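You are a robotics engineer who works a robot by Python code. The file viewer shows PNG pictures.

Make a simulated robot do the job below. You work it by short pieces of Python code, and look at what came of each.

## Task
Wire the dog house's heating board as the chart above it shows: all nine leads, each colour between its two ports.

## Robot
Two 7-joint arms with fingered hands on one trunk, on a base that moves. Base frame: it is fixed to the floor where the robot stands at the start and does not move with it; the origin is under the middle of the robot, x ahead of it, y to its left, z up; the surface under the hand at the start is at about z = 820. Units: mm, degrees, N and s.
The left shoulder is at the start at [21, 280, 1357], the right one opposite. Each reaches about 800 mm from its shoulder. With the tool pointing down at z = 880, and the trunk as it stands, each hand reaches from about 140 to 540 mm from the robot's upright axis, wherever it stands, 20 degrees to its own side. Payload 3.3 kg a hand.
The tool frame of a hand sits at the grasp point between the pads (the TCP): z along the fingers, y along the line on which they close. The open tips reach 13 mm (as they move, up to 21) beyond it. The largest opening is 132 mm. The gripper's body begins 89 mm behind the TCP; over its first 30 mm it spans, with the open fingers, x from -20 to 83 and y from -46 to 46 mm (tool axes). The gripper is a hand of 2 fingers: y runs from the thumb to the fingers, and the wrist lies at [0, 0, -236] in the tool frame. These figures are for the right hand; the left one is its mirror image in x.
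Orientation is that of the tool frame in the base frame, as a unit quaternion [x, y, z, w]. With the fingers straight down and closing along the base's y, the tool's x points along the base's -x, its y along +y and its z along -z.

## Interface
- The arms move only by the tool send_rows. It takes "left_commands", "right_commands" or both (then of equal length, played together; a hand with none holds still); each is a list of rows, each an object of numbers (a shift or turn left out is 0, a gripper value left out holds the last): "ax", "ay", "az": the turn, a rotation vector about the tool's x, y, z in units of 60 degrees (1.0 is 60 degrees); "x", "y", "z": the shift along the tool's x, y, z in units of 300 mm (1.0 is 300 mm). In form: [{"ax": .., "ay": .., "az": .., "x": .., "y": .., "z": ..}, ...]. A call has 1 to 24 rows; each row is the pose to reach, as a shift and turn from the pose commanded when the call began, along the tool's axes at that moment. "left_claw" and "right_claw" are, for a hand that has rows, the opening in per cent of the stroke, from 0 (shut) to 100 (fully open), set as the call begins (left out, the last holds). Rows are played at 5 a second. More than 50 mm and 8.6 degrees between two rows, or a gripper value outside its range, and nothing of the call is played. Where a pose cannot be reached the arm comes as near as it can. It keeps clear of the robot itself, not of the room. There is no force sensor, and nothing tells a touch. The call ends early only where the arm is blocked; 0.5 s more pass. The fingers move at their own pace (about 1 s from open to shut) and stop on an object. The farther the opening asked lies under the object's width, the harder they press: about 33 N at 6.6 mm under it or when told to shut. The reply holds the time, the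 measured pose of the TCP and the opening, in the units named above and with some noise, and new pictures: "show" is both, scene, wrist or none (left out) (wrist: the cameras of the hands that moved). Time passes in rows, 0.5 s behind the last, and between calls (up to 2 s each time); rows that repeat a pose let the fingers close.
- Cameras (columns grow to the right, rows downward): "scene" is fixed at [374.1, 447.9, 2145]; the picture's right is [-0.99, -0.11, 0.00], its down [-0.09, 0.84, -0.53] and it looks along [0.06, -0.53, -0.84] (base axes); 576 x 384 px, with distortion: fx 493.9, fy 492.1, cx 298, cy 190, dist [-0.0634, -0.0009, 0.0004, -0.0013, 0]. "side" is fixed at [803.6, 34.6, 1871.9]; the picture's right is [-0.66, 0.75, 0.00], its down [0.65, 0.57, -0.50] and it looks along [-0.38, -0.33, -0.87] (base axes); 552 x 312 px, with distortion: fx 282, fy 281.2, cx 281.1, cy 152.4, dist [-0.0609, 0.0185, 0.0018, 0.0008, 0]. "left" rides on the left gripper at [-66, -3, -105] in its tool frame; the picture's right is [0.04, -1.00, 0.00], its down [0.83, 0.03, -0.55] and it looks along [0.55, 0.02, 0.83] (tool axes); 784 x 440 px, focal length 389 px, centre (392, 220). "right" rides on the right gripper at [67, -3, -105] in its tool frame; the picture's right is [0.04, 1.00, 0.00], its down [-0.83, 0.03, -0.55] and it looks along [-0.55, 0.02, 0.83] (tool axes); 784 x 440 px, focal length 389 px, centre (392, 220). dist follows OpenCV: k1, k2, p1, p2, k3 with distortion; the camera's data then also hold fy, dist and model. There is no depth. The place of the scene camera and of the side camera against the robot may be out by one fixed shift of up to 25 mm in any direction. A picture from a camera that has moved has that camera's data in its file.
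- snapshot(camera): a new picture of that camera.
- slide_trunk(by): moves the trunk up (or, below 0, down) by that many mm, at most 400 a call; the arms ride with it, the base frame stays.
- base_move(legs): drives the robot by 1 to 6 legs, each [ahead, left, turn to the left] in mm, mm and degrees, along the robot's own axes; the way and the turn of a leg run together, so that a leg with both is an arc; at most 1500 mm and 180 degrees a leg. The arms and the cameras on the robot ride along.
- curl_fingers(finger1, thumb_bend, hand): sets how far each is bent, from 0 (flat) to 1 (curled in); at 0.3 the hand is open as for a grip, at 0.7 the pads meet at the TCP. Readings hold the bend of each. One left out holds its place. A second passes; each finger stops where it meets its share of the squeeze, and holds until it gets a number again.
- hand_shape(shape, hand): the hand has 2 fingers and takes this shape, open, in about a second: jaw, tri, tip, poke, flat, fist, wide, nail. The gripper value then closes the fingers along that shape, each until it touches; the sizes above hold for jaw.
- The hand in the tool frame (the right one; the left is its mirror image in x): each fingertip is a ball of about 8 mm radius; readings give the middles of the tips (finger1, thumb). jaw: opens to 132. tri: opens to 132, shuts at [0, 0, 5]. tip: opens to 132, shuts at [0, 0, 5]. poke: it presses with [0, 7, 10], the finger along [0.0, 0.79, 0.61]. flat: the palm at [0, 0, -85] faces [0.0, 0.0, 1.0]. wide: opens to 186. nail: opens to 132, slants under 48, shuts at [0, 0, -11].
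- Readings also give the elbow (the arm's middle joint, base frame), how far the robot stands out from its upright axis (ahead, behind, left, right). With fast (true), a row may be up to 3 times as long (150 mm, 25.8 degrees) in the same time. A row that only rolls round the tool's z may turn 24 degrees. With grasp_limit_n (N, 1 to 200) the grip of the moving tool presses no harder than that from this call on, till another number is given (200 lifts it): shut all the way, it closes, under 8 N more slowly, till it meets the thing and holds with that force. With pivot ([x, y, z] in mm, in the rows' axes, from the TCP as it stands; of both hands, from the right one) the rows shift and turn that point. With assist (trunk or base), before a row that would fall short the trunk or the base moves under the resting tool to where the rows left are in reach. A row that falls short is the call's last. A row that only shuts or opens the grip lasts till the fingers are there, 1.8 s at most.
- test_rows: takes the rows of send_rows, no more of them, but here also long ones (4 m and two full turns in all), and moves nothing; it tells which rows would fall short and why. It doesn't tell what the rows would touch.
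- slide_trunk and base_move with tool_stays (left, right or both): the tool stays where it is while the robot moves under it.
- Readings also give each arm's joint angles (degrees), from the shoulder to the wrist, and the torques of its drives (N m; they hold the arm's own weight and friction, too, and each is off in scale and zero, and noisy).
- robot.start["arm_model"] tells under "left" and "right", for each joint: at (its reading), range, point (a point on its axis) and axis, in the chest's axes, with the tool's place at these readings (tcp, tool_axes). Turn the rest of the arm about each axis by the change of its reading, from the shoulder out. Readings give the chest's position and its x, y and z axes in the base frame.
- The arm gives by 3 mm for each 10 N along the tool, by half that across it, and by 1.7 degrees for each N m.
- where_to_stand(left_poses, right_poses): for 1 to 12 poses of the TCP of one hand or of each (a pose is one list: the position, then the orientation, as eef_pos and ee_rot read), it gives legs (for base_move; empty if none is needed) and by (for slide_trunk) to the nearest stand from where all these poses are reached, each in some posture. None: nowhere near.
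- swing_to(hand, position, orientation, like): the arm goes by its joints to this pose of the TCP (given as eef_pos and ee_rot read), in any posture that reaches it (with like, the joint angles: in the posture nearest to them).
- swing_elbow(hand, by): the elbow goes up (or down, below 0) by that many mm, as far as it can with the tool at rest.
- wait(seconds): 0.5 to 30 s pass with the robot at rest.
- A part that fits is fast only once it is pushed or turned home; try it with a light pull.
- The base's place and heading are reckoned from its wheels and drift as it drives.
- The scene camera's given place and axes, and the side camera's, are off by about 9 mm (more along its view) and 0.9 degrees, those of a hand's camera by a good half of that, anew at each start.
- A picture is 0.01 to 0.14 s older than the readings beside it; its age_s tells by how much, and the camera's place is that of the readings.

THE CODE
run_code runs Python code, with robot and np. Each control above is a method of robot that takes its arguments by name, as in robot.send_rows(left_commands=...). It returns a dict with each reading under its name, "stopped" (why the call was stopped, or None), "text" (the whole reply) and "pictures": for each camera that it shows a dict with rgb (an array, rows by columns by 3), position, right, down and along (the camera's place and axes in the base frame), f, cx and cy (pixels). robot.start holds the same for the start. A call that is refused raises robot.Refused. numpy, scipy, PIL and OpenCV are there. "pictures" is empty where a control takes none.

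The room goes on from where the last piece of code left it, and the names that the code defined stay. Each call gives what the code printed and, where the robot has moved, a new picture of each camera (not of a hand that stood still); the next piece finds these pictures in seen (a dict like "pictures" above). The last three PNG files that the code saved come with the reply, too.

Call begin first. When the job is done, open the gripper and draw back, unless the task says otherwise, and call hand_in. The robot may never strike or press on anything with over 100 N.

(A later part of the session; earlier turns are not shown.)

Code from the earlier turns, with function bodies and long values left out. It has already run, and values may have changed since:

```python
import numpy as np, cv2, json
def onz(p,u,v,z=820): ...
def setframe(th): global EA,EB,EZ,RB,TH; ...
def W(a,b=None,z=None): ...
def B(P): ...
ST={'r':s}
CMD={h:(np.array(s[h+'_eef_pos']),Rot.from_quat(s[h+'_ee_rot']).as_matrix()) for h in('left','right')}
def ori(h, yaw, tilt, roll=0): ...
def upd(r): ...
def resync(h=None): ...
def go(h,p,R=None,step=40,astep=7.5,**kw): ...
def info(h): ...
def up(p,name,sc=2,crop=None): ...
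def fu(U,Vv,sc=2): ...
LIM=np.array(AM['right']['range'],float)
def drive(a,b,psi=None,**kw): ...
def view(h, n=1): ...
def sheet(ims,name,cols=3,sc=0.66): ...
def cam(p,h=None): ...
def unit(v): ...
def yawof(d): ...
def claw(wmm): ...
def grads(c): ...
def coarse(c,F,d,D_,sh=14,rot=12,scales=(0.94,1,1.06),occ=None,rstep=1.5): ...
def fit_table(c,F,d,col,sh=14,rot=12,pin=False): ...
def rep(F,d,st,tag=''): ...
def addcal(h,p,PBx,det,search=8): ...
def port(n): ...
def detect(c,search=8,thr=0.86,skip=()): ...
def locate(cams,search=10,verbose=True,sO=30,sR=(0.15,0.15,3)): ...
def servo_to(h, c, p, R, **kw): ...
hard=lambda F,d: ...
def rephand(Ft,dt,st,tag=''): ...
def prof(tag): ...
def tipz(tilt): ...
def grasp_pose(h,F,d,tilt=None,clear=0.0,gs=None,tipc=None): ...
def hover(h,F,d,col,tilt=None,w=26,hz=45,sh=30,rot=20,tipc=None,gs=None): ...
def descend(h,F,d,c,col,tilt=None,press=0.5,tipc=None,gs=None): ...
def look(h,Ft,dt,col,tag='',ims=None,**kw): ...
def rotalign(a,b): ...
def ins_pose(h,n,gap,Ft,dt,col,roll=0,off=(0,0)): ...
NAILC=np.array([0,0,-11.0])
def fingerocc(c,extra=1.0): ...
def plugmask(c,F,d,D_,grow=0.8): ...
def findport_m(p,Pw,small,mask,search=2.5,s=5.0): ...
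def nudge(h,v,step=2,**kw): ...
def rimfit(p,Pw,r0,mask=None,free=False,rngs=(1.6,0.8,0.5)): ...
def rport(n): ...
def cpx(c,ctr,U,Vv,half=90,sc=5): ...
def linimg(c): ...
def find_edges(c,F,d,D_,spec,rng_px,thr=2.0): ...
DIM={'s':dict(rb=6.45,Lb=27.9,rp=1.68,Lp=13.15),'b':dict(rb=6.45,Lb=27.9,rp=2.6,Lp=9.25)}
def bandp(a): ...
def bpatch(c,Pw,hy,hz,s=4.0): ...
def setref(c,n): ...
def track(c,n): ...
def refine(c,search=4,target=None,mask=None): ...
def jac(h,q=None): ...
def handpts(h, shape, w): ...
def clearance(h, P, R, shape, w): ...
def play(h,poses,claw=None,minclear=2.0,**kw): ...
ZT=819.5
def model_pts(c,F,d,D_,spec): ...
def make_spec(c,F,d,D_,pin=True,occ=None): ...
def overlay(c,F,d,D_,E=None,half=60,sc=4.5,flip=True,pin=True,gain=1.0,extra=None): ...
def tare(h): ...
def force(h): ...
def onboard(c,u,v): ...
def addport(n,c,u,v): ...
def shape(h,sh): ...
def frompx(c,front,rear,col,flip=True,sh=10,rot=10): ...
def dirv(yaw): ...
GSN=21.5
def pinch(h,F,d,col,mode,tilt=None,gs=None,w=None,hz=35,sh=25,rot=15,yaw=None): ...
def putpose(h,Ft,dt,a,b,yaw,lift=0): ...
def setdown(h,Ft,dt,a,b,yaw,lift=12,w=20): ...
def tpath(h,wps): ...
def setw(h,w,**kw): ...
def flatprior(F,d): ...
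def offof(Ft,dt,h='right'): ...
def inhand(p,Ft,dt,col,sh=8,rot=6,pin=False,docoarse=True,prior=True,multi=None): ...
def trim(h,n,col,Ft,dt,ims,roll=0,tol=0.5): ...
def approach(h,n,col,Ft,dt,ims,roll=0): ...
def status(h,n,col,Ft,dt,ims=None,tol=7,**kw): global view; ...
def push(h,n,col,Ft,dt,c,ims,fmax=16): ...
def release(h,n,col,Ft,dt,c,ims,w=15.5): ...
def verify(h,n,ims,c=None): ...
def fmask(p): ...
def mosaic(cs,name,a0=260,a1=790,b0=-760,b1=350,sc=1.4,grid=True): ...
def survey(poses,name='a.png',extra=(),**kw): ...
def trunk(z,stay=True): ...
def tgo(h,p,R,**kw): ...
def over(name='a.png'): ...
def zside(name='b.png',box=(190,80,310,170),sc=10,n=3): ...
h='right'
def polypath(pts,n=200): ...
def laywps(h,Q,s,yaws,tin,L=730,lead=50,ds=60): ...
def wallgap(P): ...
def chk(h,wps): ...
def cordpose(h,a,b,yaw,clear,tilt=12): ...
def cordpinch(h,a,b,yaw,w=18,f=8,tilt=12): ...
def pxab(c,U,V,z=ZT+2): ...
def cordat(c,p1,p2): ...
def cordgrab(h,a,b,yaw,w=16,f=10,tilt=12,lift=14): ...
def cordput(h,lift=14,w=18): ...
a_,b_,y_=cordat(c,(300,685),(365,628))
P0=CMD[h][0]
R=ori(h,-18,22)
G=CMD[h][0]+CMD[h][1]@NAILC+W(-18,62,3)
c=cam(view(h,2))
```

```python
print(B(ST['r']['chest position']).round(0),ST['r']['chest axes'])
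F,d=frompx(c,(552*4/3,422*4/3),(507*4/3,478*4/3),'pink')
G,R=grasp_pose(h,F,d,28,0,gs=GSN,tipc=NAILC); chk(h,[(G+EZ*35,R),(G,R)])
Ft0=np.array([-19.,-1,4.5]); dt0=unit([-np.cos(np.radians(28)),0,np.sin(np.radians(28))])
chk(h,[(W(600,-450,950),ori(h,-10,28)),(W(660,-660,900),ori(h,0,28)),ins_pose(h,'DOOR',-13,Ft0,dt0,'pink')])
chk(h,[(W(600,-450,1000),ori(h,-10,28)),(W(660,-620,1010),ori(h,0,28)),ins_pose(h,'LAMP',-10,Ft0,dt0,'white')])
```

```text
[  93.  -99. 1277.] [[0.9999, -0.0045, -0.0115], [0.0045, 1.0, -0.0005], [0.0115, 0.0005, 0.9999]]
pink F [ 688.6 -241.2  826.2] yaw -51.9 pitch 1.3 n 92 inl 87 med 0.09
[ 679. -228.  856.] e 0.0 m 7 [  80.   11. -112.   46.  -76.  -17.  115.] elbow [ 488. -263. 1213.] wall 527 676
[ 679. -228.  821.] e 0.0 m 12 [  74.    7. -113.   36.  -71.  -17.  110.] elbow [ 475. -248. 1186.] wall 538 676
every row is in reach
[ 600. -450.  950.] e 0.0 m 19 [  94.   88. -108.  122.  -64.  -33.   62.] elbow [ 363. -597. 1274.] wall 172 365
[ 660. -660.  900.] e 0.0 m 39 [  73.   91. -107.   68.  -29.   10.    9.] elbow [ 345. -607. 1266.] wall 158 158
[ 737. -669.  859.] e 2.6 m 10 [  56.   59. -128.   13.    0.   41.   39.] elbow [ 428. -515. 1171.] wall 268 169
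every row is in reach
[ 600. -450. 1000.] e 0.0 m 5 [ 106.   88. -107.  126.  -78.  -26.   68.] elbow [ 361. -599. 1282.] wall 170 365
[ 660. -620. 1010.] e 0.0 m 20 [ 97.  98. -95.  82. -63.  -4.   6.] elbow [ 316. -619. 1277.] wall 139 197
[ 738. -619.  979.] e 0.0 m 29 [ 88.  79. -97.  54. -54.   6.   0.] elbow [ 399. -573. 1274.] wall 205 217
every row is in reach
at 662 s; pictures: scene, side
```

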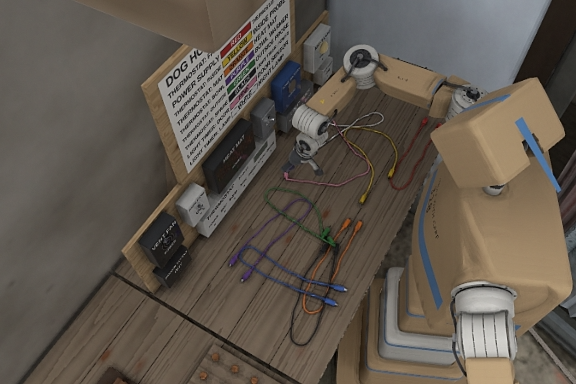

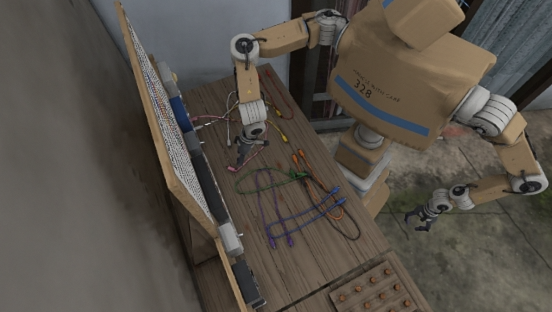

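```python
Ft,dt,ims=pinch(h,F,d,'pink','nail'); sheet(ims,'a.png',3,1); info(h)
```

```text
hover F [ 688.1 -240.1  825.9] yaw -51.1 pitch 1.2 n 100 inl 80 med 0.13
near F [ 688.5 -239.4  825.1] yaw -50.9 pitch -0.7 n 92 inl 83 med 0.16
down: along -0.3 side 0.4 up 4.5 z 830.1 lag -0.2 F [ 1. -0. -1.]
held (w0 7.9) Ft [-17.71  -0.46   4.52] tilt 28.1 side -0.4 gs 22.9 off [2.5 0.2 4.6] n 64 inl 47 med 0.09 w 5.2
right abz [ 677.8 -228.   829.2] cmd [ 677.8 -227.8  829.5] w 5.2 q [76.8, 7.9, -117.6, 42.6, -71.1, -14.2, 115.1] elbow [ 480. -260. 1201.] t 672.6
at 673 s; pictures: scene, right, side, a.png
```

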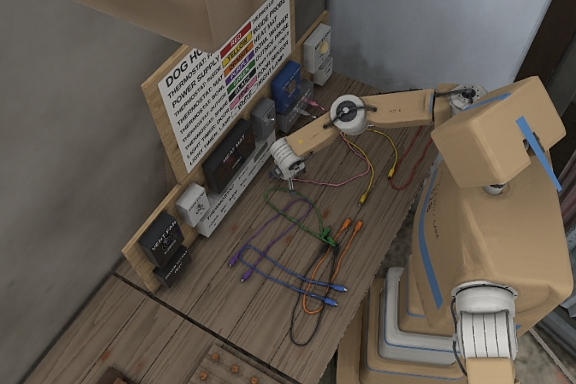

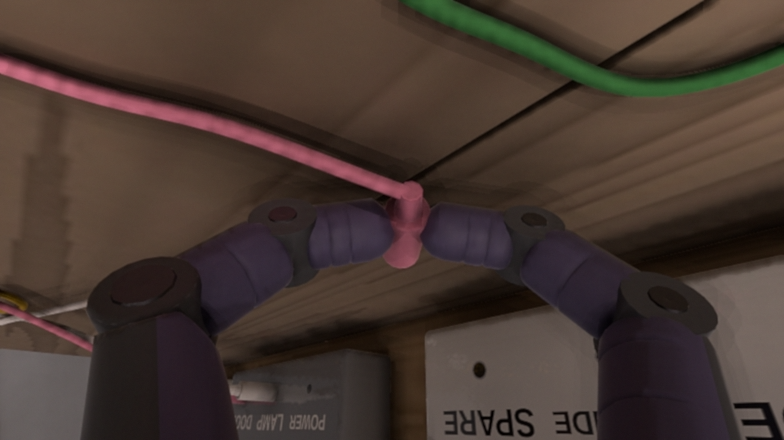

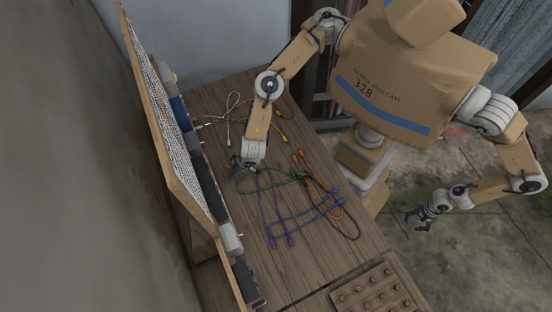

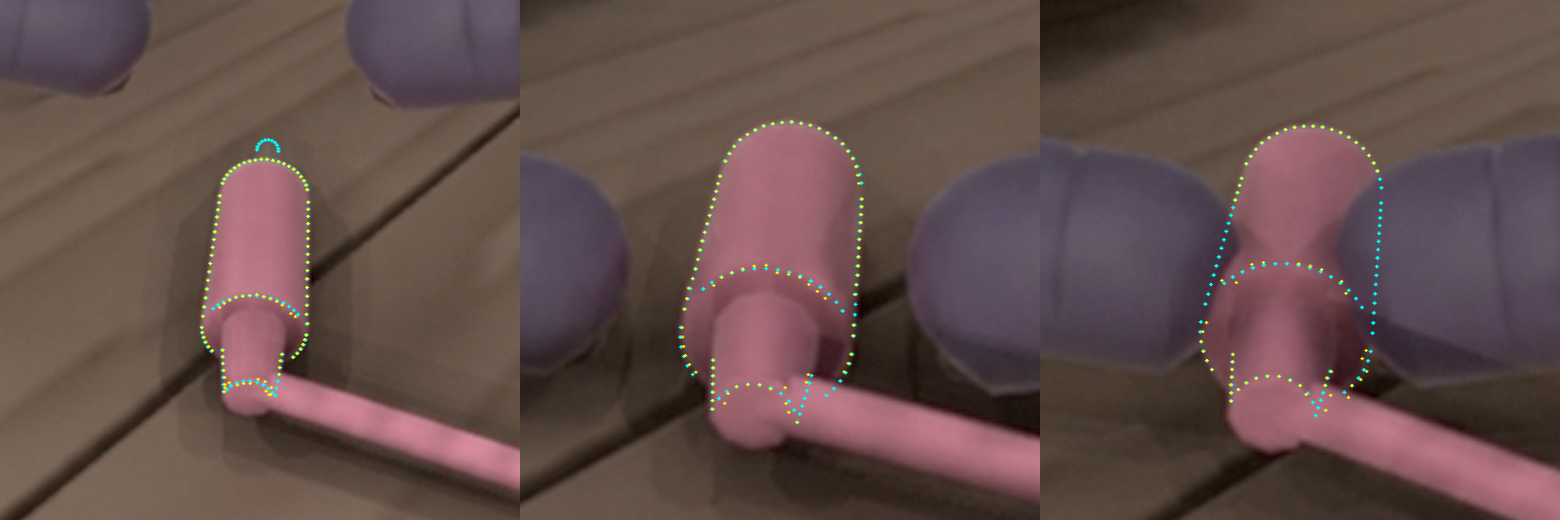

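```python
go(h,W(660,-240,880),ori(h,-40,30),step=15,astep=4); go(h,W(600,-330,950),ori(h,-25,34),step=18,astep=4)
drive(105,-165)
wps=[(W(620,-520,960),ori(h,-15,34)),(W(650,-640,930),ori(h,0,30)),(W(670,-669,900),ori(h,0,28))]
chk(h,wps+[ins_pose(h,'DOOR',-13,Ft,dt,'pink')])
```

```text
base [  98. -162.] 22.7 [422.0, 312.0, 574.0, 512.0]
[ 620. -520.  960.] e 0.0 m 18 [ 106.   87. -122.  125.  -64.  -41.   70.] elbow [ 381. -659. 1278.] wall 117 312
[ 650. -640.  930.] e 0.0 m 33 [  92.  100. -113.   97.  -40.  -11.   15.] elbow [ 317. -687. 1270.] wall 73 173
[ 670. -669.  900.] e 0.0 m 33 [  84.   93. -114.   82.  -32.   -2.   14.] elbow [ 352. -674. 1269.] wall 95 152
[ 738. -670.  860.] e 0.0 m 34 [  71.   73. -113.   54.  -23.   12.   18.] elbow [ 425. -621. 1235.] wall 164 168
every row is in reach
at 678 s; pictures: scene, right, left, side
```

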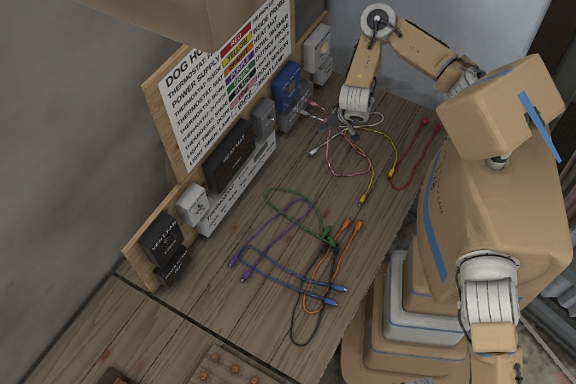

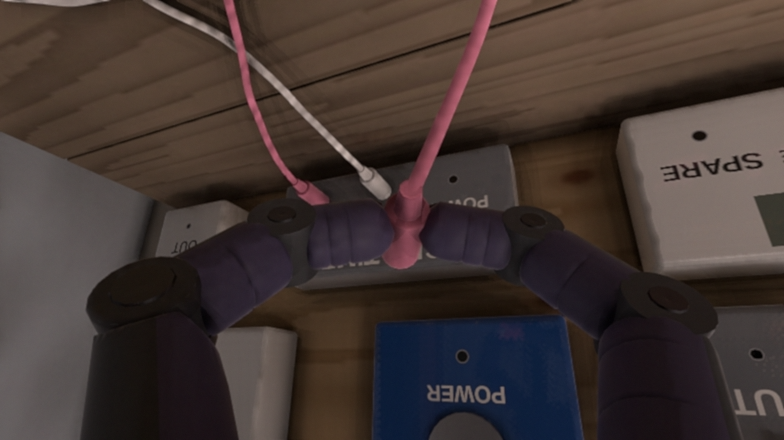

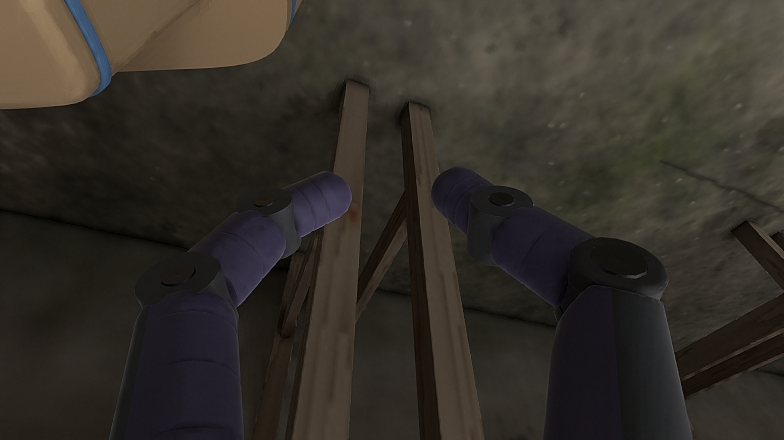

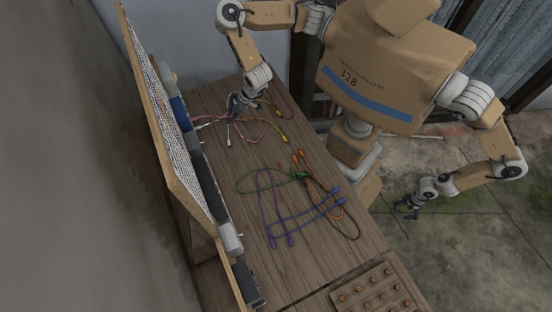

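```python
go(h,W(640,-400,930),ori(h,0,28),step=18,astep=4); c1=cam(view(h,2)); locate([c1])
r=upd(robot.swing_elbow(hand=h,by=50)); info(h)
wps=[(W(680,-520,920),ori(h,0,28)),(W(690,-620,900),ori(h,0,28)),(W(695,-669,885),ori(h,0,28))]
chk(h,wps+[ins_pose(h,'DOOR',-13,Ft,dt,'pink')])
```

```text
locate [4] shift [-0.2  0.8 -0.5] rot [ 0.07 -0.   -0.09] max res 0.6 O [ 755.  -263.7  863.6]
right abz [ 639.1 -399.1  930. ] cmd [ 640. -400.  930.] w 5.1 q [115.7, 54.2, -146.8, 119.3, -45.8, -30.9, 77.6] elbow [ 481. -552. 1335.] t 681.9
[ 680. -520.  920.] e 0.0 m 26 [  97.   82. -120.  102.  -45.  -21.   37.] elbow [ 401. -645. 1274.] wall 136 299
[ 690. -620.  900.] e 0.0 m 34 [  85.   87. -113.   85.  -35.   -8.   20.] elbow [ 375. -661. 1265.] wall 113 205
[ 695. -669.  885.] e 0.0 m 37 [  76.   86. -110.   73.  -29.    2.   15.] elbow [ 379. -658. 1259.] wall 117 159
[ 737. -669.  859.] e 0.0 m 40 [  68.   74. -107.   54.  -26.   11.   15.] elbow [ 422. -622. 1231.] wall 163 169
every row is in reach
at 682 s; pictures: scene, right, side
```

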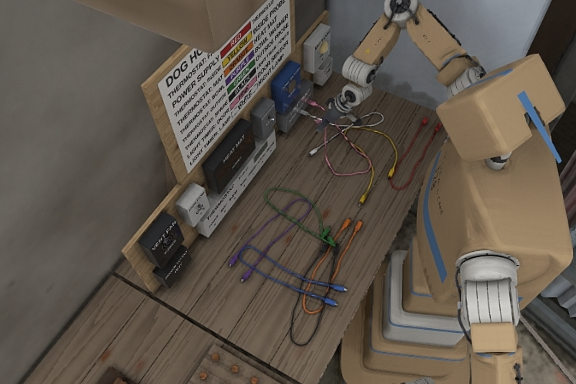

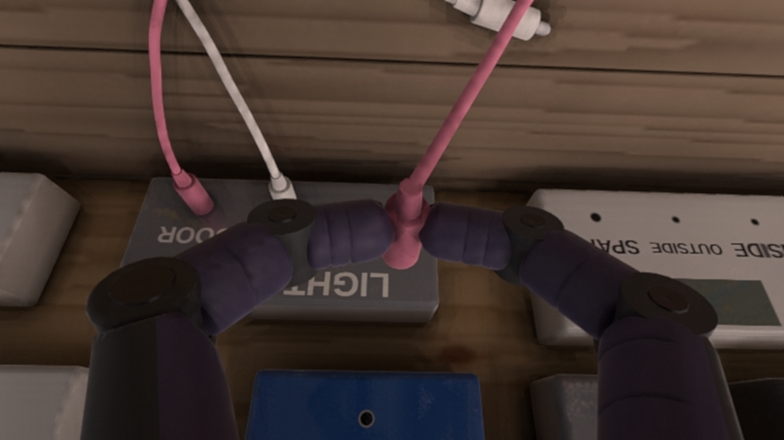

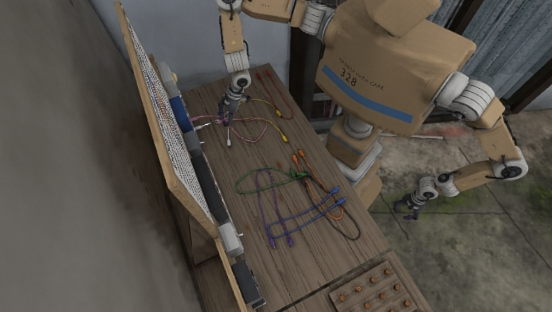

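```python
go(h,*wps[0],step=18); info(h); c2=cam(view(h,2)); go(h,*wps[1],step=18); info(h); c3=cam(view(h,2)); locate([c1,c2,c3])
go(h,*wps[2],step=18)
ims=[]; Ft,dt,p=look(h,Ft,dt,'pink','held',ims)
Ft,dt,c,e=approach(h,'DOOR','pink',Ft,dt,ims); sheet(ims,'a.png',3,1); info(h)
```

```text
right abz [ 678.8 -518.8  918.2] cmd [ 680. -520.  920.] w 4.9 q [105.1, 81.2, -127.9, 104.5, -45.3, -22.9, 39.6] elbow [ 406. -653. 1273.] t 684.4
right abz [ 688.8 -617.4  898.7] cmd [ 690. -620.  900.] w 4.8 q [100.8, 88.5, -127.2, 88.6, -36.9, -9.9, 20.9] elbow [ 373. -671. 1263.] t 687.1
locate [4, 2, 0] shift [ 0.1 -0.1  0. ] rot [ 0.01 -0.    0.01] max res 0.6 O [ 755.1 -263.8  863.6]
held Ft [-17.7   -0.9    2.72] tilt 22.5 side -0.6 gs 21.6 off [ 2.2 -0.4  5.4] n 70 inl 50 med 0.18 w 4.8
 TIP [-25.3   3.1  -1.7] y/p -0.4 0.5 | tilt 22.0 gs 22.6 off 6.4 fit 46/74 w 4.8 | 1 (0.99, 48, 0) res 2.3 lag [ 0.4 -3.3  1.4] F [-1.  0.  1.]
 TIP [-22.    0.1   0.5] y/p -0.1 0.4 | tilt 21.6 gs 23.2 off 6.8 fit 47/74 w 4.8 | 1 (0.98, 48, 0) res 0.9 lag [ 2.1 -3.4  0.7] F [ 1.  0. -2.]
 TIP [-9.3  0.1  1. ] y/p 0.7 -0.3 | tilt 22.1 gs 21.4 off 5.7 fit 50/74 w 4.9 | 1 (0.98, 38, 3) res 1.8 lag [ 1.5 -3.3  0.6] F [-2.  0.  4.]
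 TIP [-2.6 -0.4  0.7] y/p 0.7 0.1 | tilt 21.8 gs 21.6 off 6.0 fit 54/75 w 4.9 | 0 (None, None, 3) res 2.4 lag [ 0.8 -2.8  0.4] F [-2. -0.  4.]
 TIP [-2.8 -0.1  0.9] y/p 0.7 0.0 | tilt 21.8 gs 21.6 off 6.0 fit 55/74 w 4.9 | 0 (None, None, 3) res 2.8 lag [ 1.6 -2.9 -0.1] F [-3. -0.  5.]
 TIP [-1.4 -0.6  0.7] y/p 0.7 -0.0 | tilt 21.8 gs 21.6 off 5.9 fit 54/75 w 4.9 | 0 (None, None, 3) res 2.0 lag [ 0.9 -2.5 -0.2] F [-2.  0.  4.]
 TIP [-1.6 -0.6 -0.4] y/p 0.7 0.1 | tilt 21.7 gs 21.6 off 6.0 fit 55/77 w 4.9 | 0 (0.93, 22, 3) res 2.6 lag [ 0.5 -2.2  0.7] F [-3.  0.  5.]
 TIP [-2.5  0.1  0.8] y/p 0.6 -0.3 | tilt 22.1 gs 21.3 off 5.6 fit 56/77 w 4.9 | 0 (None, None, 3) res 2.2 lag [ 0.6 -2.7 -0.3] F [-1.  0.  1.]
 TIP [-1.6  0.3 -0.7] y/p 0.8 -0.1 | tilt 22.0 gs 21.3 off 5.7 fit 54/75 w 4.9 | 0 (0.89, 24, 3) res 1.2 lag [ 0.4 -2.9  1. ] F [-2. -0.  4.]
 TIP [-3.5 -0.3 -0.4] y/p 0.7 -0.3 | tilt 22.1 gs 21.2 off 5.7 fit 54/75 w 4.9 | 1 (0.91, 30, 3) res 3.3 lag [ 1.7 -2.4  0.9] F [-2. -0.  4.]
 TIP [-1.9  0.3 -0.7] y/p 0.7 -0.0 | tilt 21.9 gs 21.4 off 5.8 fit 52/75 w 4.9 | 0 (0.89, 21, 3) res 2.7 lag [ 1.4 -2.9  1.3] F [-2.  0.  3.]
 TIP [-2.   0.2 -0.6] y/p 0.7 -0.1 | tilt 22.0 gs 21.3 off 5.7 fit 55/76 w 4.9 | 0 (0.88, 25, 3) res 2.7 lag [ 1.3 -2.9  1.5] F [-2.  0.  3.]
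right abz [ 723.5 -670.8  858.6] cmd [ 724.  -671.6  859.6] w 4.9 q [85.9, 73.0, -127.2, 56.2, -30.6, 14.5, 18.8] elbow [ 431. -626. 1248.] t 700.9
at 701 s; pictures: scene, right, side, a.png
```

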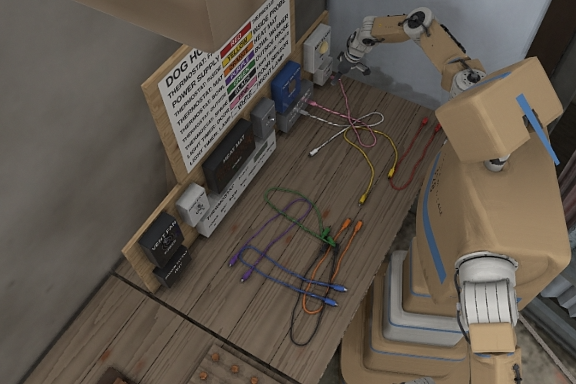

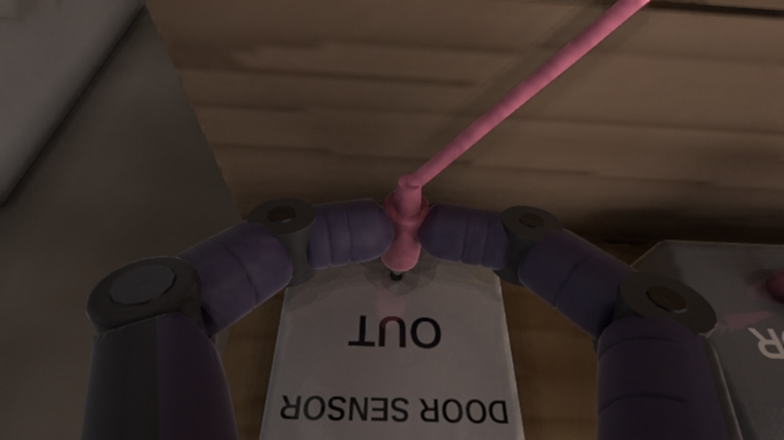

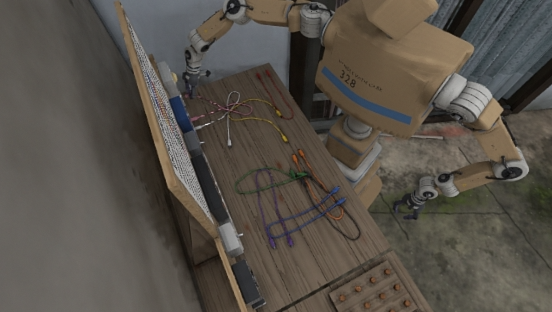

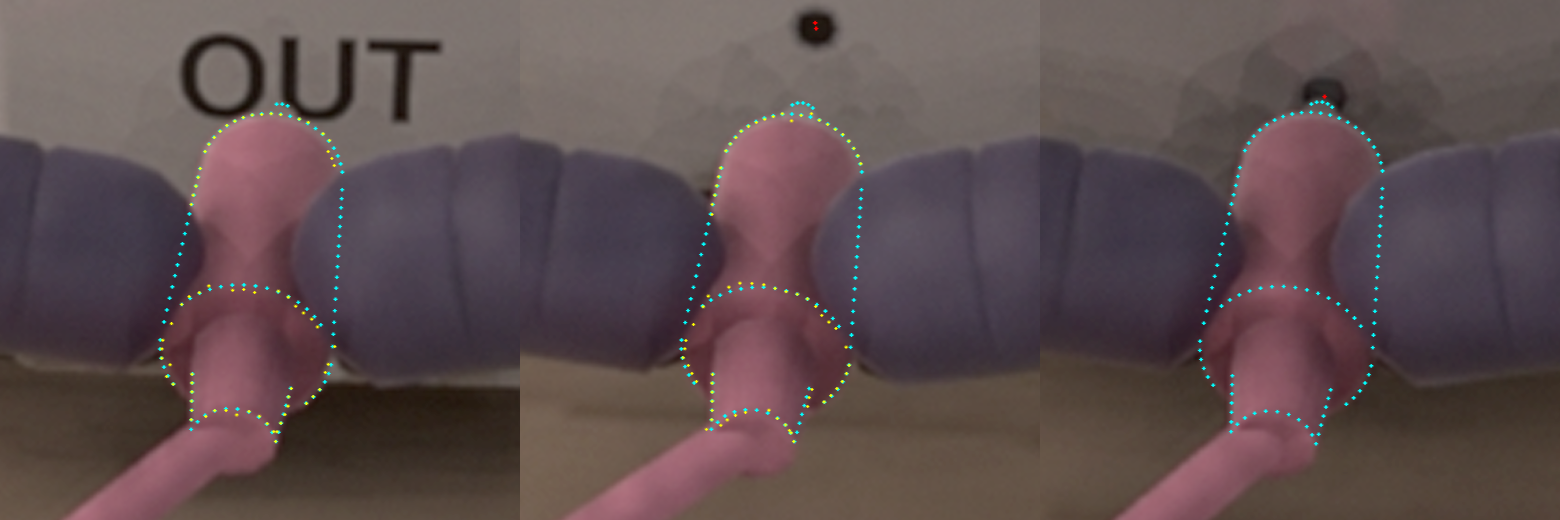

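```python
ims=[]; Ft,dt,c,e,ok=push(h,'DOOR','pink',Ft,dt,c,ims)
if ok: release(h,'DOOR','pink',Ft,dt,c,ims)
sheet(ims,'a.png',3,1); info(h)
```

```text
depth/force -1.3/0 0.5/0 1.2/1 2.2/2 3.3/3 5.0/3 6.4/2 7.1/4 7.5/6 8.7/8 9.0/10 12.3/7 12.9/10 13.0/11 13.4/14
TIP [13.4 -0.   0.2] y/p 0.1 0.3 | tilt 20.9 gs 21.4 off 5.9 fit 60/70 w 4.4 | 0 (None, None, 3) res 3.7 lag [ 9.5 -2.6  0.8] F [14. -1.  4.]
seated 13.4 of 13.15
pull TIP [12.7 -0.1  0.5] y/p -0.3 0.3 | tilt 21.5 gs 21.4 off 6.1 fit 54/73 w 3.7 | 0 (None, None, 3) res 2.2 lag [ 0.4 -3.   0.3] F [-5.  4.  3.]
right abz [ 691.3 -670.1  905.9] cmd [ 691.6 -671.6  904.6] w 15.0 q [100.0, 85.4, -122.9, 71.6, -46.3, 4.0, 11.3] elbow [ 387. -662. 1261.] t 723.3
at 723 s; pictures: scene, right, side, a.png
```

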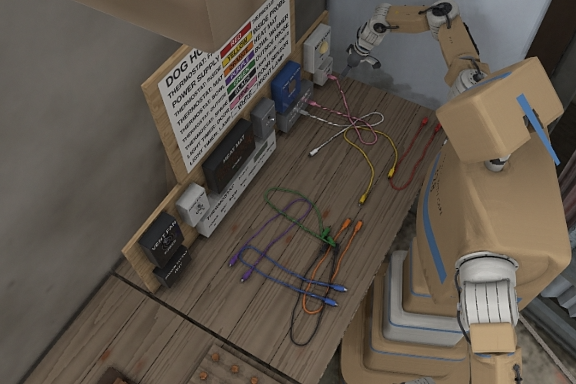

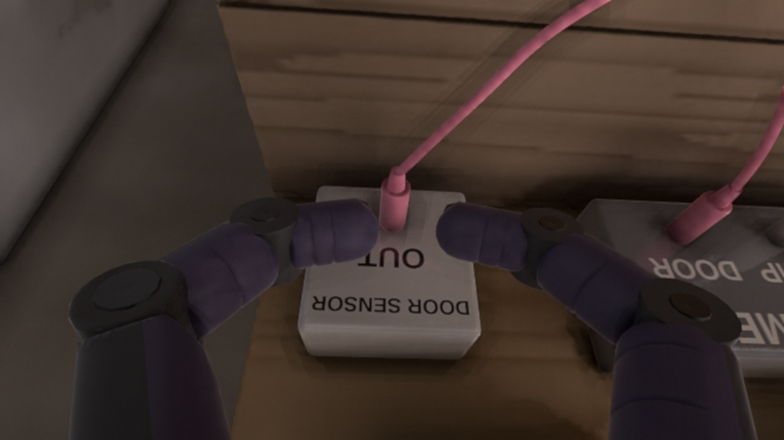

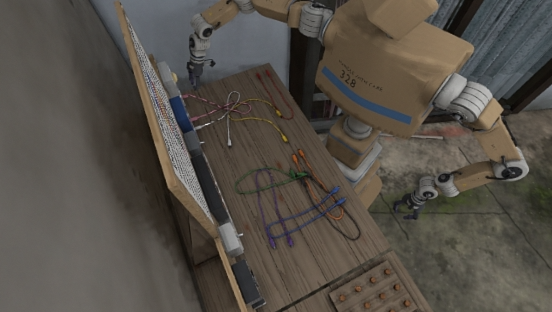

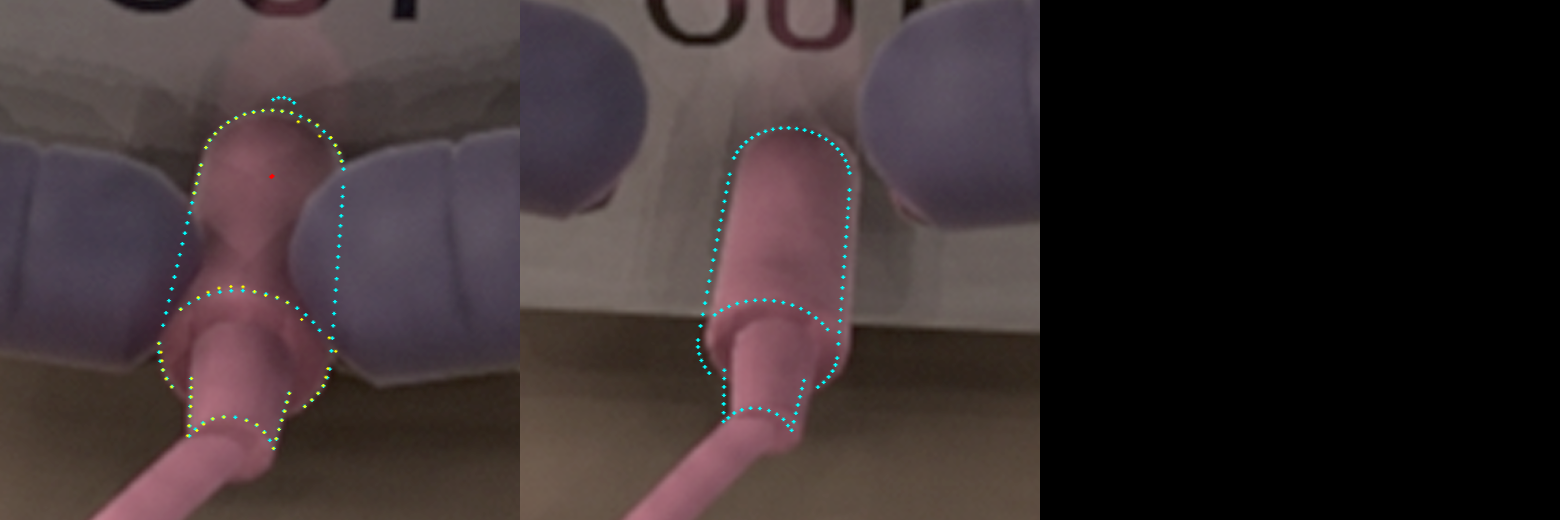

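```python
ims=[]
wps=[(W(690,-620,900),ori(h,-35,25))]; chk(h,wps); go(h,*wps[0],step=18,astep=5); setw(h,44); verify(h,'DOOR',ims); setw(h,21)
wps=[(W(670,-500,910),ori(h,0,22)),(W(640,-370,890),ori(h,70,22))]; chk(h,wps)
for P,R in wps: go(h,P,R,step=25)
c=cam(view(h,2)); F,d,st=fit_table(c,W(653,-338,826),dirv(77),'white',30,20); rep(F,d,st); ims.append(overlay(c,F,d,DIM['b'],st['E'][0],100,2.6,gain=1.4)); sheet(ims,'a.png',3,1); info(h)
```

```text
[ 690. -620.  900.] e 0.0 m 26 [  85.   77. -105.   83.  -57.  -21.   62.] elbow [ 420. -632. 1255.] wall 152 267
every row is in reach
DOOR pink gap to face -0.50 fit 77 93 ports 0
[ 670. -500.  910.] e 0.0 m 28 [  87.   77. -105.  100.  -56.  -19.   41.] elbow [ 419. -632. 1260.] wall 152 321
[ 640. -370.  890.] e 0.0 m 31 [ 77.  68. -95.  92. -52.   3. -24.] elbow [ 452. -597. 1237.] wall 194 374
every row is in reach
 F [ 646.1 -339.3  825.7] yaw 74.3 pitch -0.1 n 100 inl 84 med 0.23
right abz [ 638.8 -368.6  889.2] cmd [ 640. -370.  890.] w 21.3 q [93.6, 65.3, -120.1, 94.9, -41.9, 5.6, -17.4] elbow [ 461. -595. 1269.] t 733.1
at 733 s; pictures: scene, right, side, a.png
```

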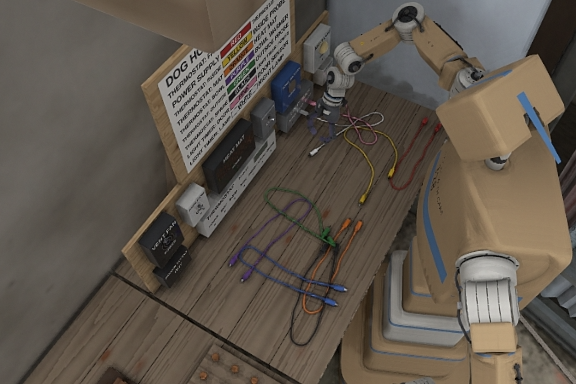

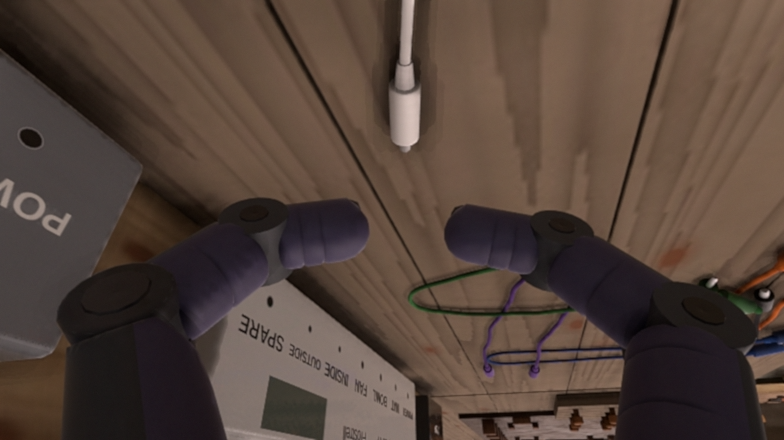

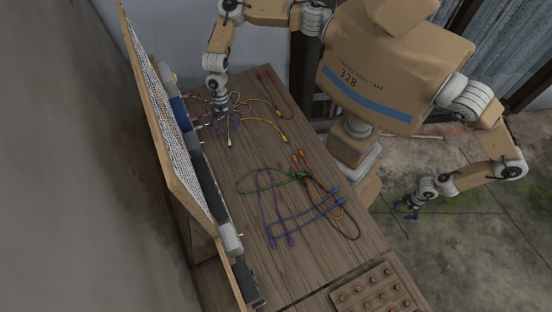

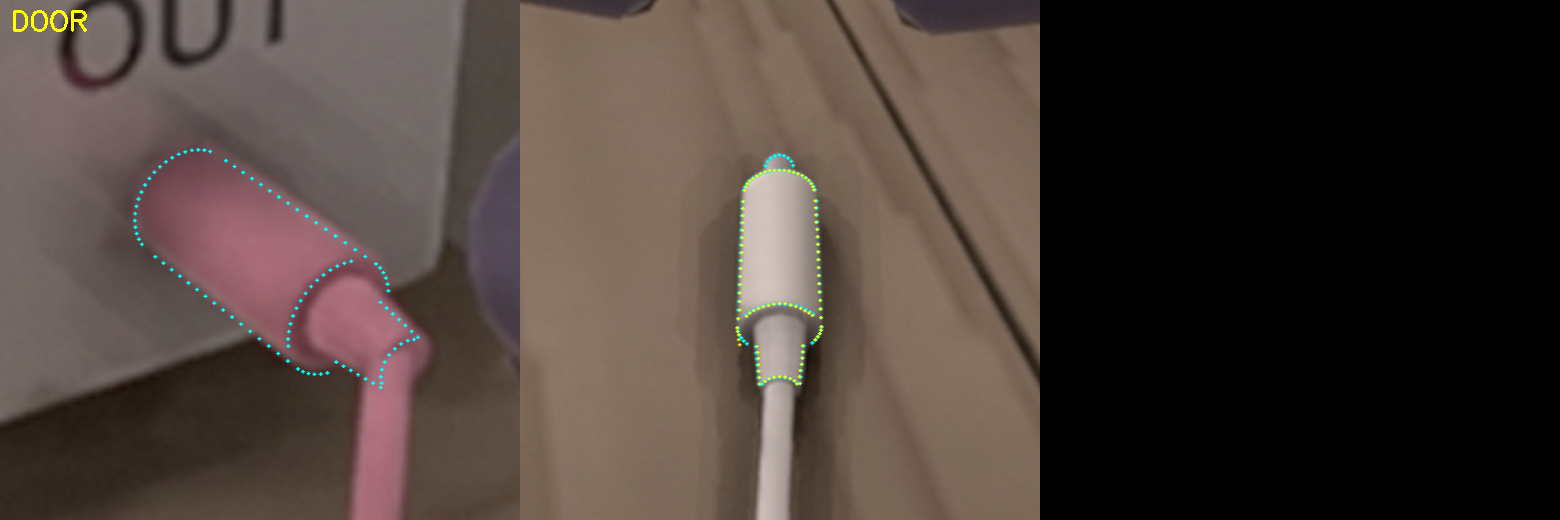

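```python
Ft,dt,ims=pinch(h,F,d,'white','nail')
wps=[(W(630,-370,880),ori(h,60,30)),(W(630,-440,950),ori(h,25,34)),(W(675,-540,1000),ori(h,0,32))]; chk(h,wps+[ins_pose(h,'LAMP',26,Ft,dt,'white'),ins_pose(h,'LAMP',-10,Ft,dt,'white')])
for P,R in wps[:2]: go(h,P,R,step=15,astep=5)
Ft,dt,p=look(h,Ft,dt,'white','held',ims); sheet(ims,'a.png',4,0.75); zside(box=(180,70,310,170),sc=8)
```

```text
hover F [ 645.6 -338.9  826.2] yaw 74.3 pitch 0.6 n 100 inl 94 med 0.11
near F [ 647.1 -340.1  825.4] yaw 74.3 pitch 0.2 n 98 inl 90 med 0.17
down: along 0.5 side -1.0 up 4.2 z 828.8 lag 1.0 F [ 0. -0.  0.]
held (w0 8.2) Ft [-17.85  -0.08   4.13] tilt 26.8 side -0.3 gs 22.7 off [ 2.4 -0.1  4.8] n 73 inl 54 med 0.24 w 6.2
[ 630. -370.  880.] e 0.0 m 34 [  82.   74. -113.  101.  -30.   -1.  -14.] elbow [ 430. -622. 1249.] wall 165 346
[ 630. -440.  950.] e 0.0 m 22 [ 78.  91. -98. 121. -40. -23.  17.] elbow [ 364. -670. 1268.] wall 102 307
[ 675. -540. 1000.] e 0.0 m 22 [ 83.  91. -85. 110. -62. -21.  37.] elbow [ 362. -671. 1276.] wall 100 275
[ 702. -620.  979.] e 0.0 m 25 [ 79.  89. -84.  86. -59.  -8.  17.] elbow [ 371. -667. 1273.] wall 107 209
[ 738. -620.  979.] e 0.0 m 24 [ 80.  82. -83.  73. -60.  -6.  12.] elbow [ 402. -646. 1267.] wall 135 218
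every row is in reach
held Ft [-18.64  -0.09   4.16] tilt 24.0 side -0.6 gs 23.2 off [2.5 0.1 5.6] n 76 inl 52 med 0.28 w 5.7
at 747 s; pictures: scene, right, side, a.png, b.png
```

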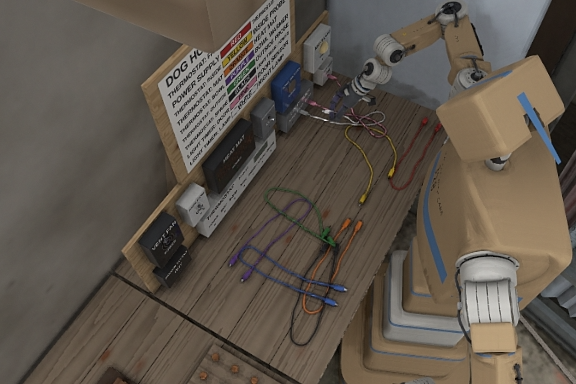

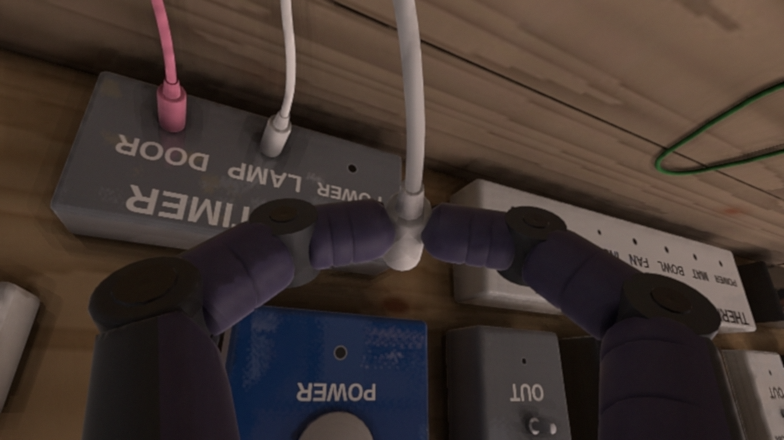

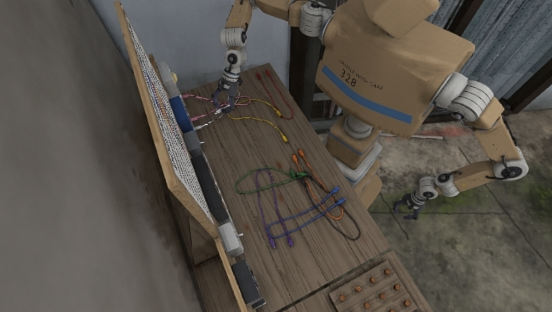

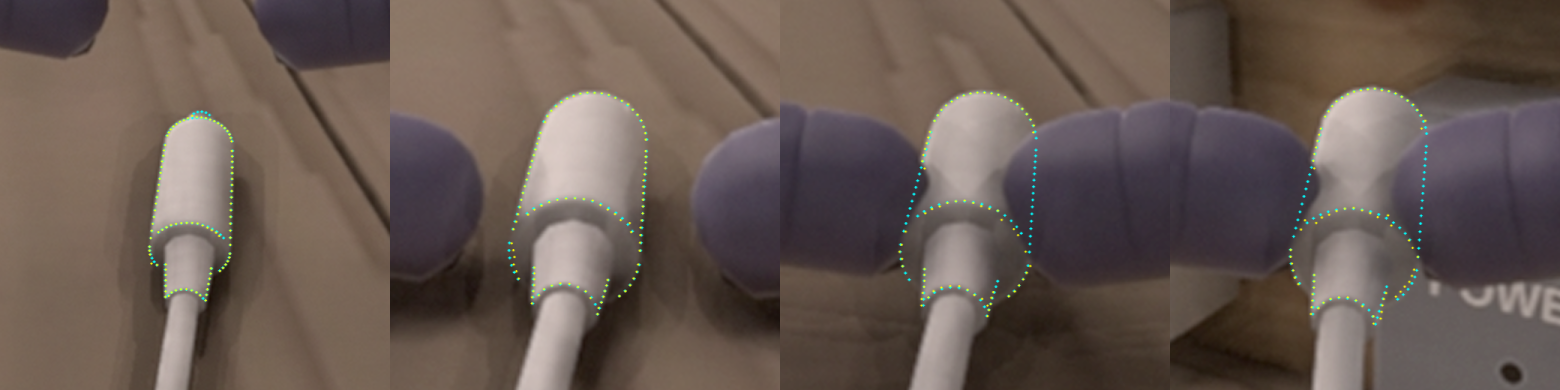

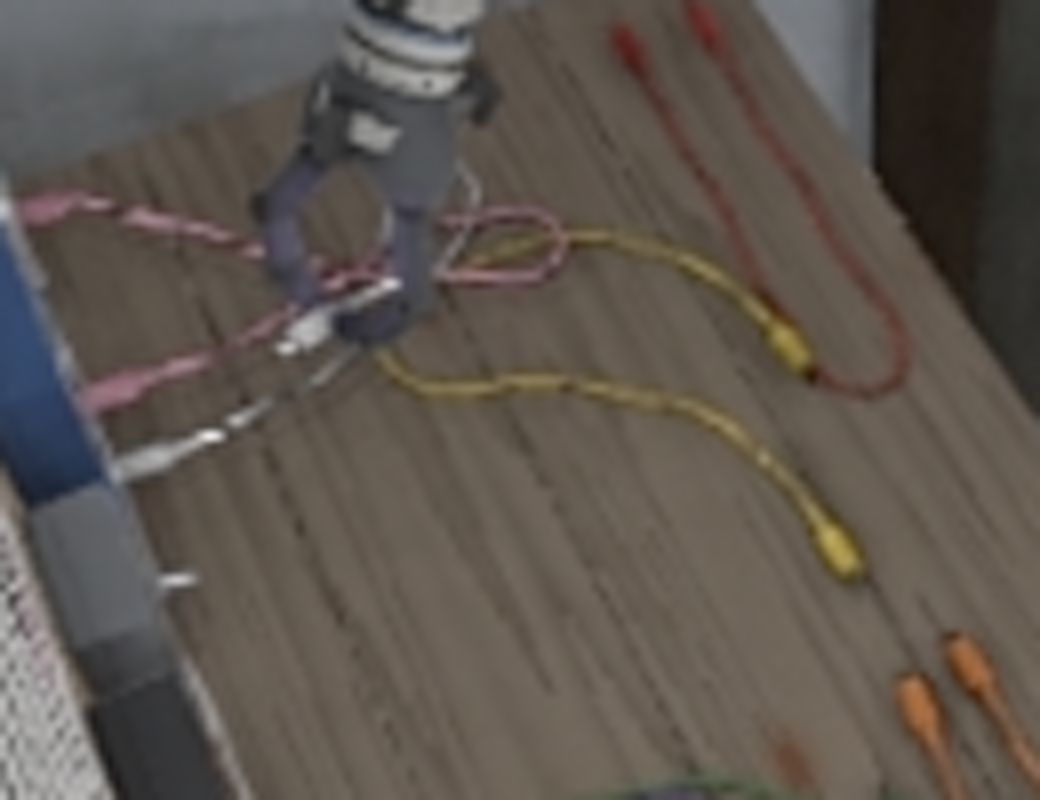

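```python
go(h,*wps[2],step=15,astep=5); go(h,W(685,-620,1000),ori(h,0,28),step=15); info(h)
ims=[]; Ft,dt,p=look(h,Ft,dt,'white','held',ims)
Ft,dt,c,e=approach(h,'LAMP','white',Ft,dt,ims); sheet(ims,'a.png',3,1); info(h)
```

```text
right abz [ 685.1 -616.7 1000.4] cmd [ 685. -620. 1000.] w 5.7 q [97.8, 94.0, -96.2, 94.6, -65.0, -11.3, 20.6] elbow [ 352. -679. 1272.] t 751.1
held Ft [-17.14  -0.35   2.  ] tilt 23.6 side -0.6 gs 20.9 off [ 2.  -0.2  4.6] n 79 inl 60 med 0.18 w 5.7
 TIP [-26.1   2.8   0.1] y/p -0.2 0.7 | tilt 23.0 gs 21.4 off 5.3 fit 64/80 w 5.4 | 2 (0.98, 48, 0) res 1.3 lag [ 0.6 -2.8 -0.1] F [-1. -0.  1.]
 TIP [-21.5  -0.3  -0.1] y/p 0.1 -0.0 | tilt 23.0 gs 21.4 off 5.3 fit 63/82 w 5.4 | 2 (0.99, 48, 0) res 1.0 lag [ 1.2 -2.4  0. ] F [-1.  0.  1.]
 TIP [-8.9  0.4 -0.1] y/p 0.2 0.2 | tilt 22.8 gs 21.6 off 5.5 fit 63/82 w 5.4 | 2 (0.95, 32, 3) res 1.3 lag [ 2.2 -2.7  0.1] F [-1. -0.  2.]
 TIP [-3.7  0.4  0.1] y/p 0.1 0.3 | tilt 22.6 gs 21.6 off 5.6 fit 65/81 w 5.4 | 0 (None, 18, 3) res 1.1 lag [ 2.5 -3.  -0.1] F [-1. -0.  2.]
 TIP [-2.7  0.9  0.1] y/p 0.2 0.3 | tilt 22.7 gs 21.5 off 5.5 fit 66/81 w 5.4 | 0 (None, 17, 3) res 1.1 lag [ 2.4 -3.6 -0. ] F [-2.  0.  3.]
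 TIP [-1.6  0.4  0.2] y/p 0.2 0.3 | tilt 22.7 gs 21.5 off 5.5 fit 67/81 w 5.4 | 0 (None, None, 3) res 2.8 lag [ 2.  -3.5 -0.2] F [-2. -0.  3.]
right abz [ 728.5 -620.3  979.7] cmd [ 728.9 -622.7  978.5] w 5.4 q [94.6, 80.9, -97.8, 72.8, -64.2, -4.0, 13.3] elbow [ 411. -646. 1274.] t 758.5
at 759 s; pictures: scene, right, side, a.png
```

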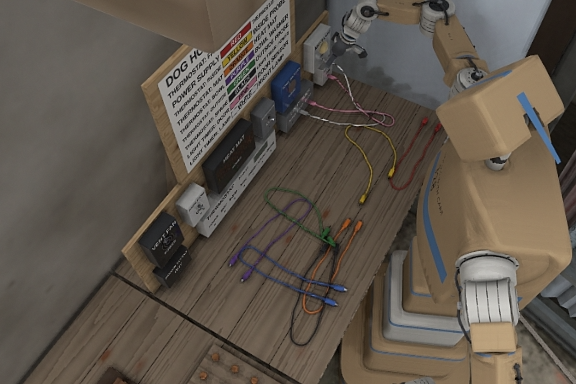

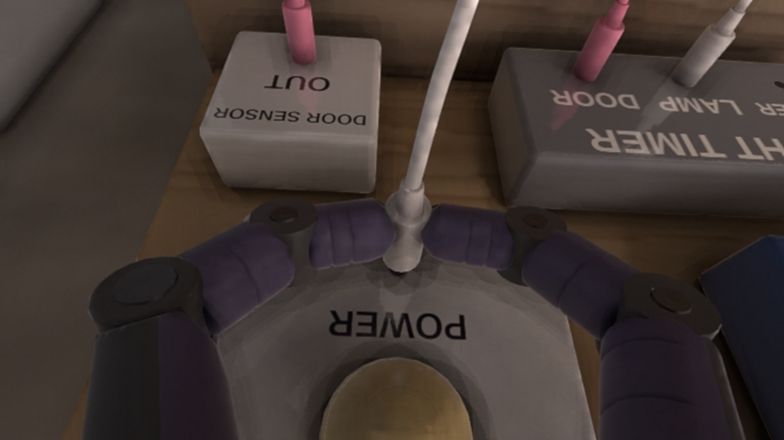

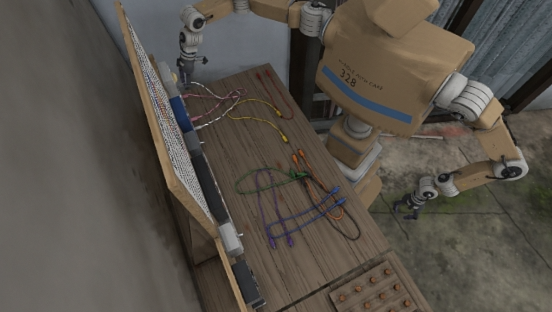

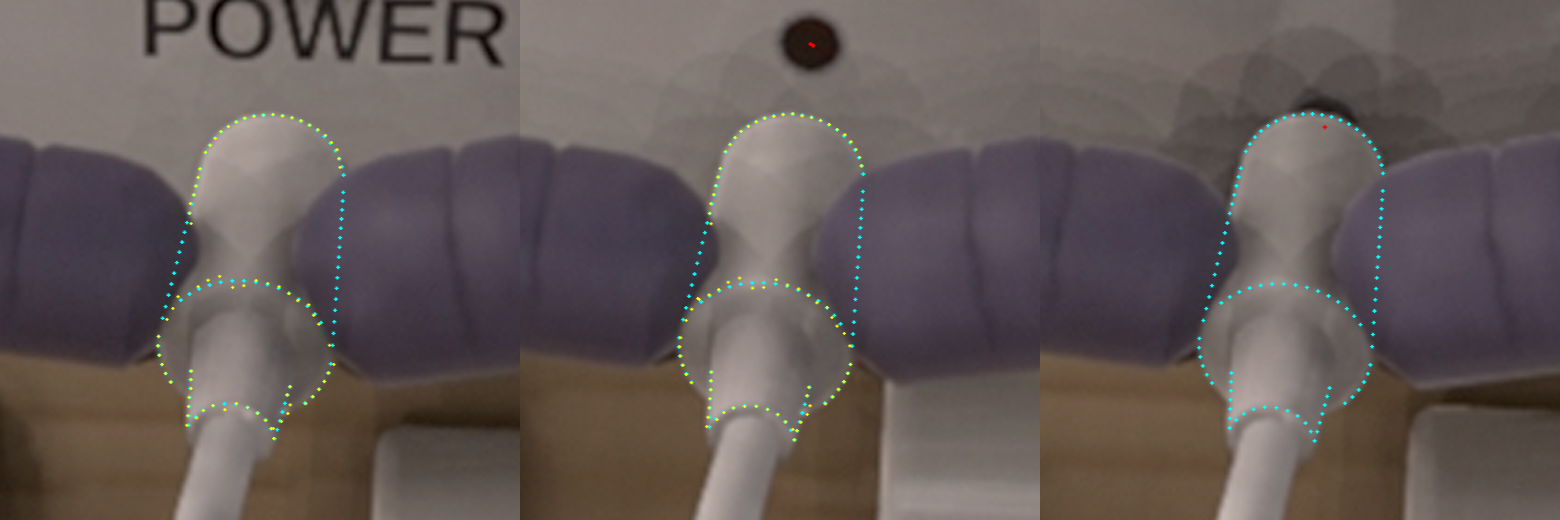

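```python
ims=[]; Ft,dt,c,e,ok=push(h,'LAMP','white',Ft,dt,c,ims)
if ok:
    release(h,'LAMP','white',Ft,dt,c,ims)
    wps=[(W(690,-570,1010),ori(h,-30,25))]; chk(h,wps); go(h,*wps[0],step=18,astep=5); setw(h,44); verify(h,'LAMP',ims); setw(h,21)
sheet(ims,'a.png',3,1); info(h)
```

```text
depth/force -0.2/0 0.3/1 1.5/2 2.6/4 3.3/6 3.6/7 4.8/10 5.1/11 8.2/9 8.9/10 8.8/12 9.1/17
TIP [ 9.1 -0.1  0.3] y/p 0.2 -0.3 | tilt 22.8 gs 20.7 off 5.1 fit 57/73 w 5.8 | 0 (None, None, 3) res 2.0 lag [ 9.2 -2.8 -0.2] F [17. -3.  2.]
seated 9.1 of 9.25
pull TIP [ 8.7 -0.1  0.5] y/p 0.1 -0.3 | tilt 23.2 gs 20.6 off 5.1 fit 62/76 w 5.5 | 0 (None, None, 3) res 1.2 lag [ 0.7 -2.9 -0.4] F [1. 0. 1.]
[ 690. -570. 1010.] e 0.0 m 4 [ 110.   76. -110.   94.  -79.  -19.   69.] elbow [ 421. -628. 1298.] wall 157 307
every row is in reach
LAMP white gap to face -0.61 fit 82 99 ports 0
right abz [ 689.5 -567.7 1011.5] cmd [ 690. -570. 1010.] w 19.9 q [97.4, 76.6, -94.3, 95.6, -83.9, -21.9, 70.3] elbow [ 423. -635. 1288.] t 784.0
at 784 s; pictures: scene, right, side, a.png
```

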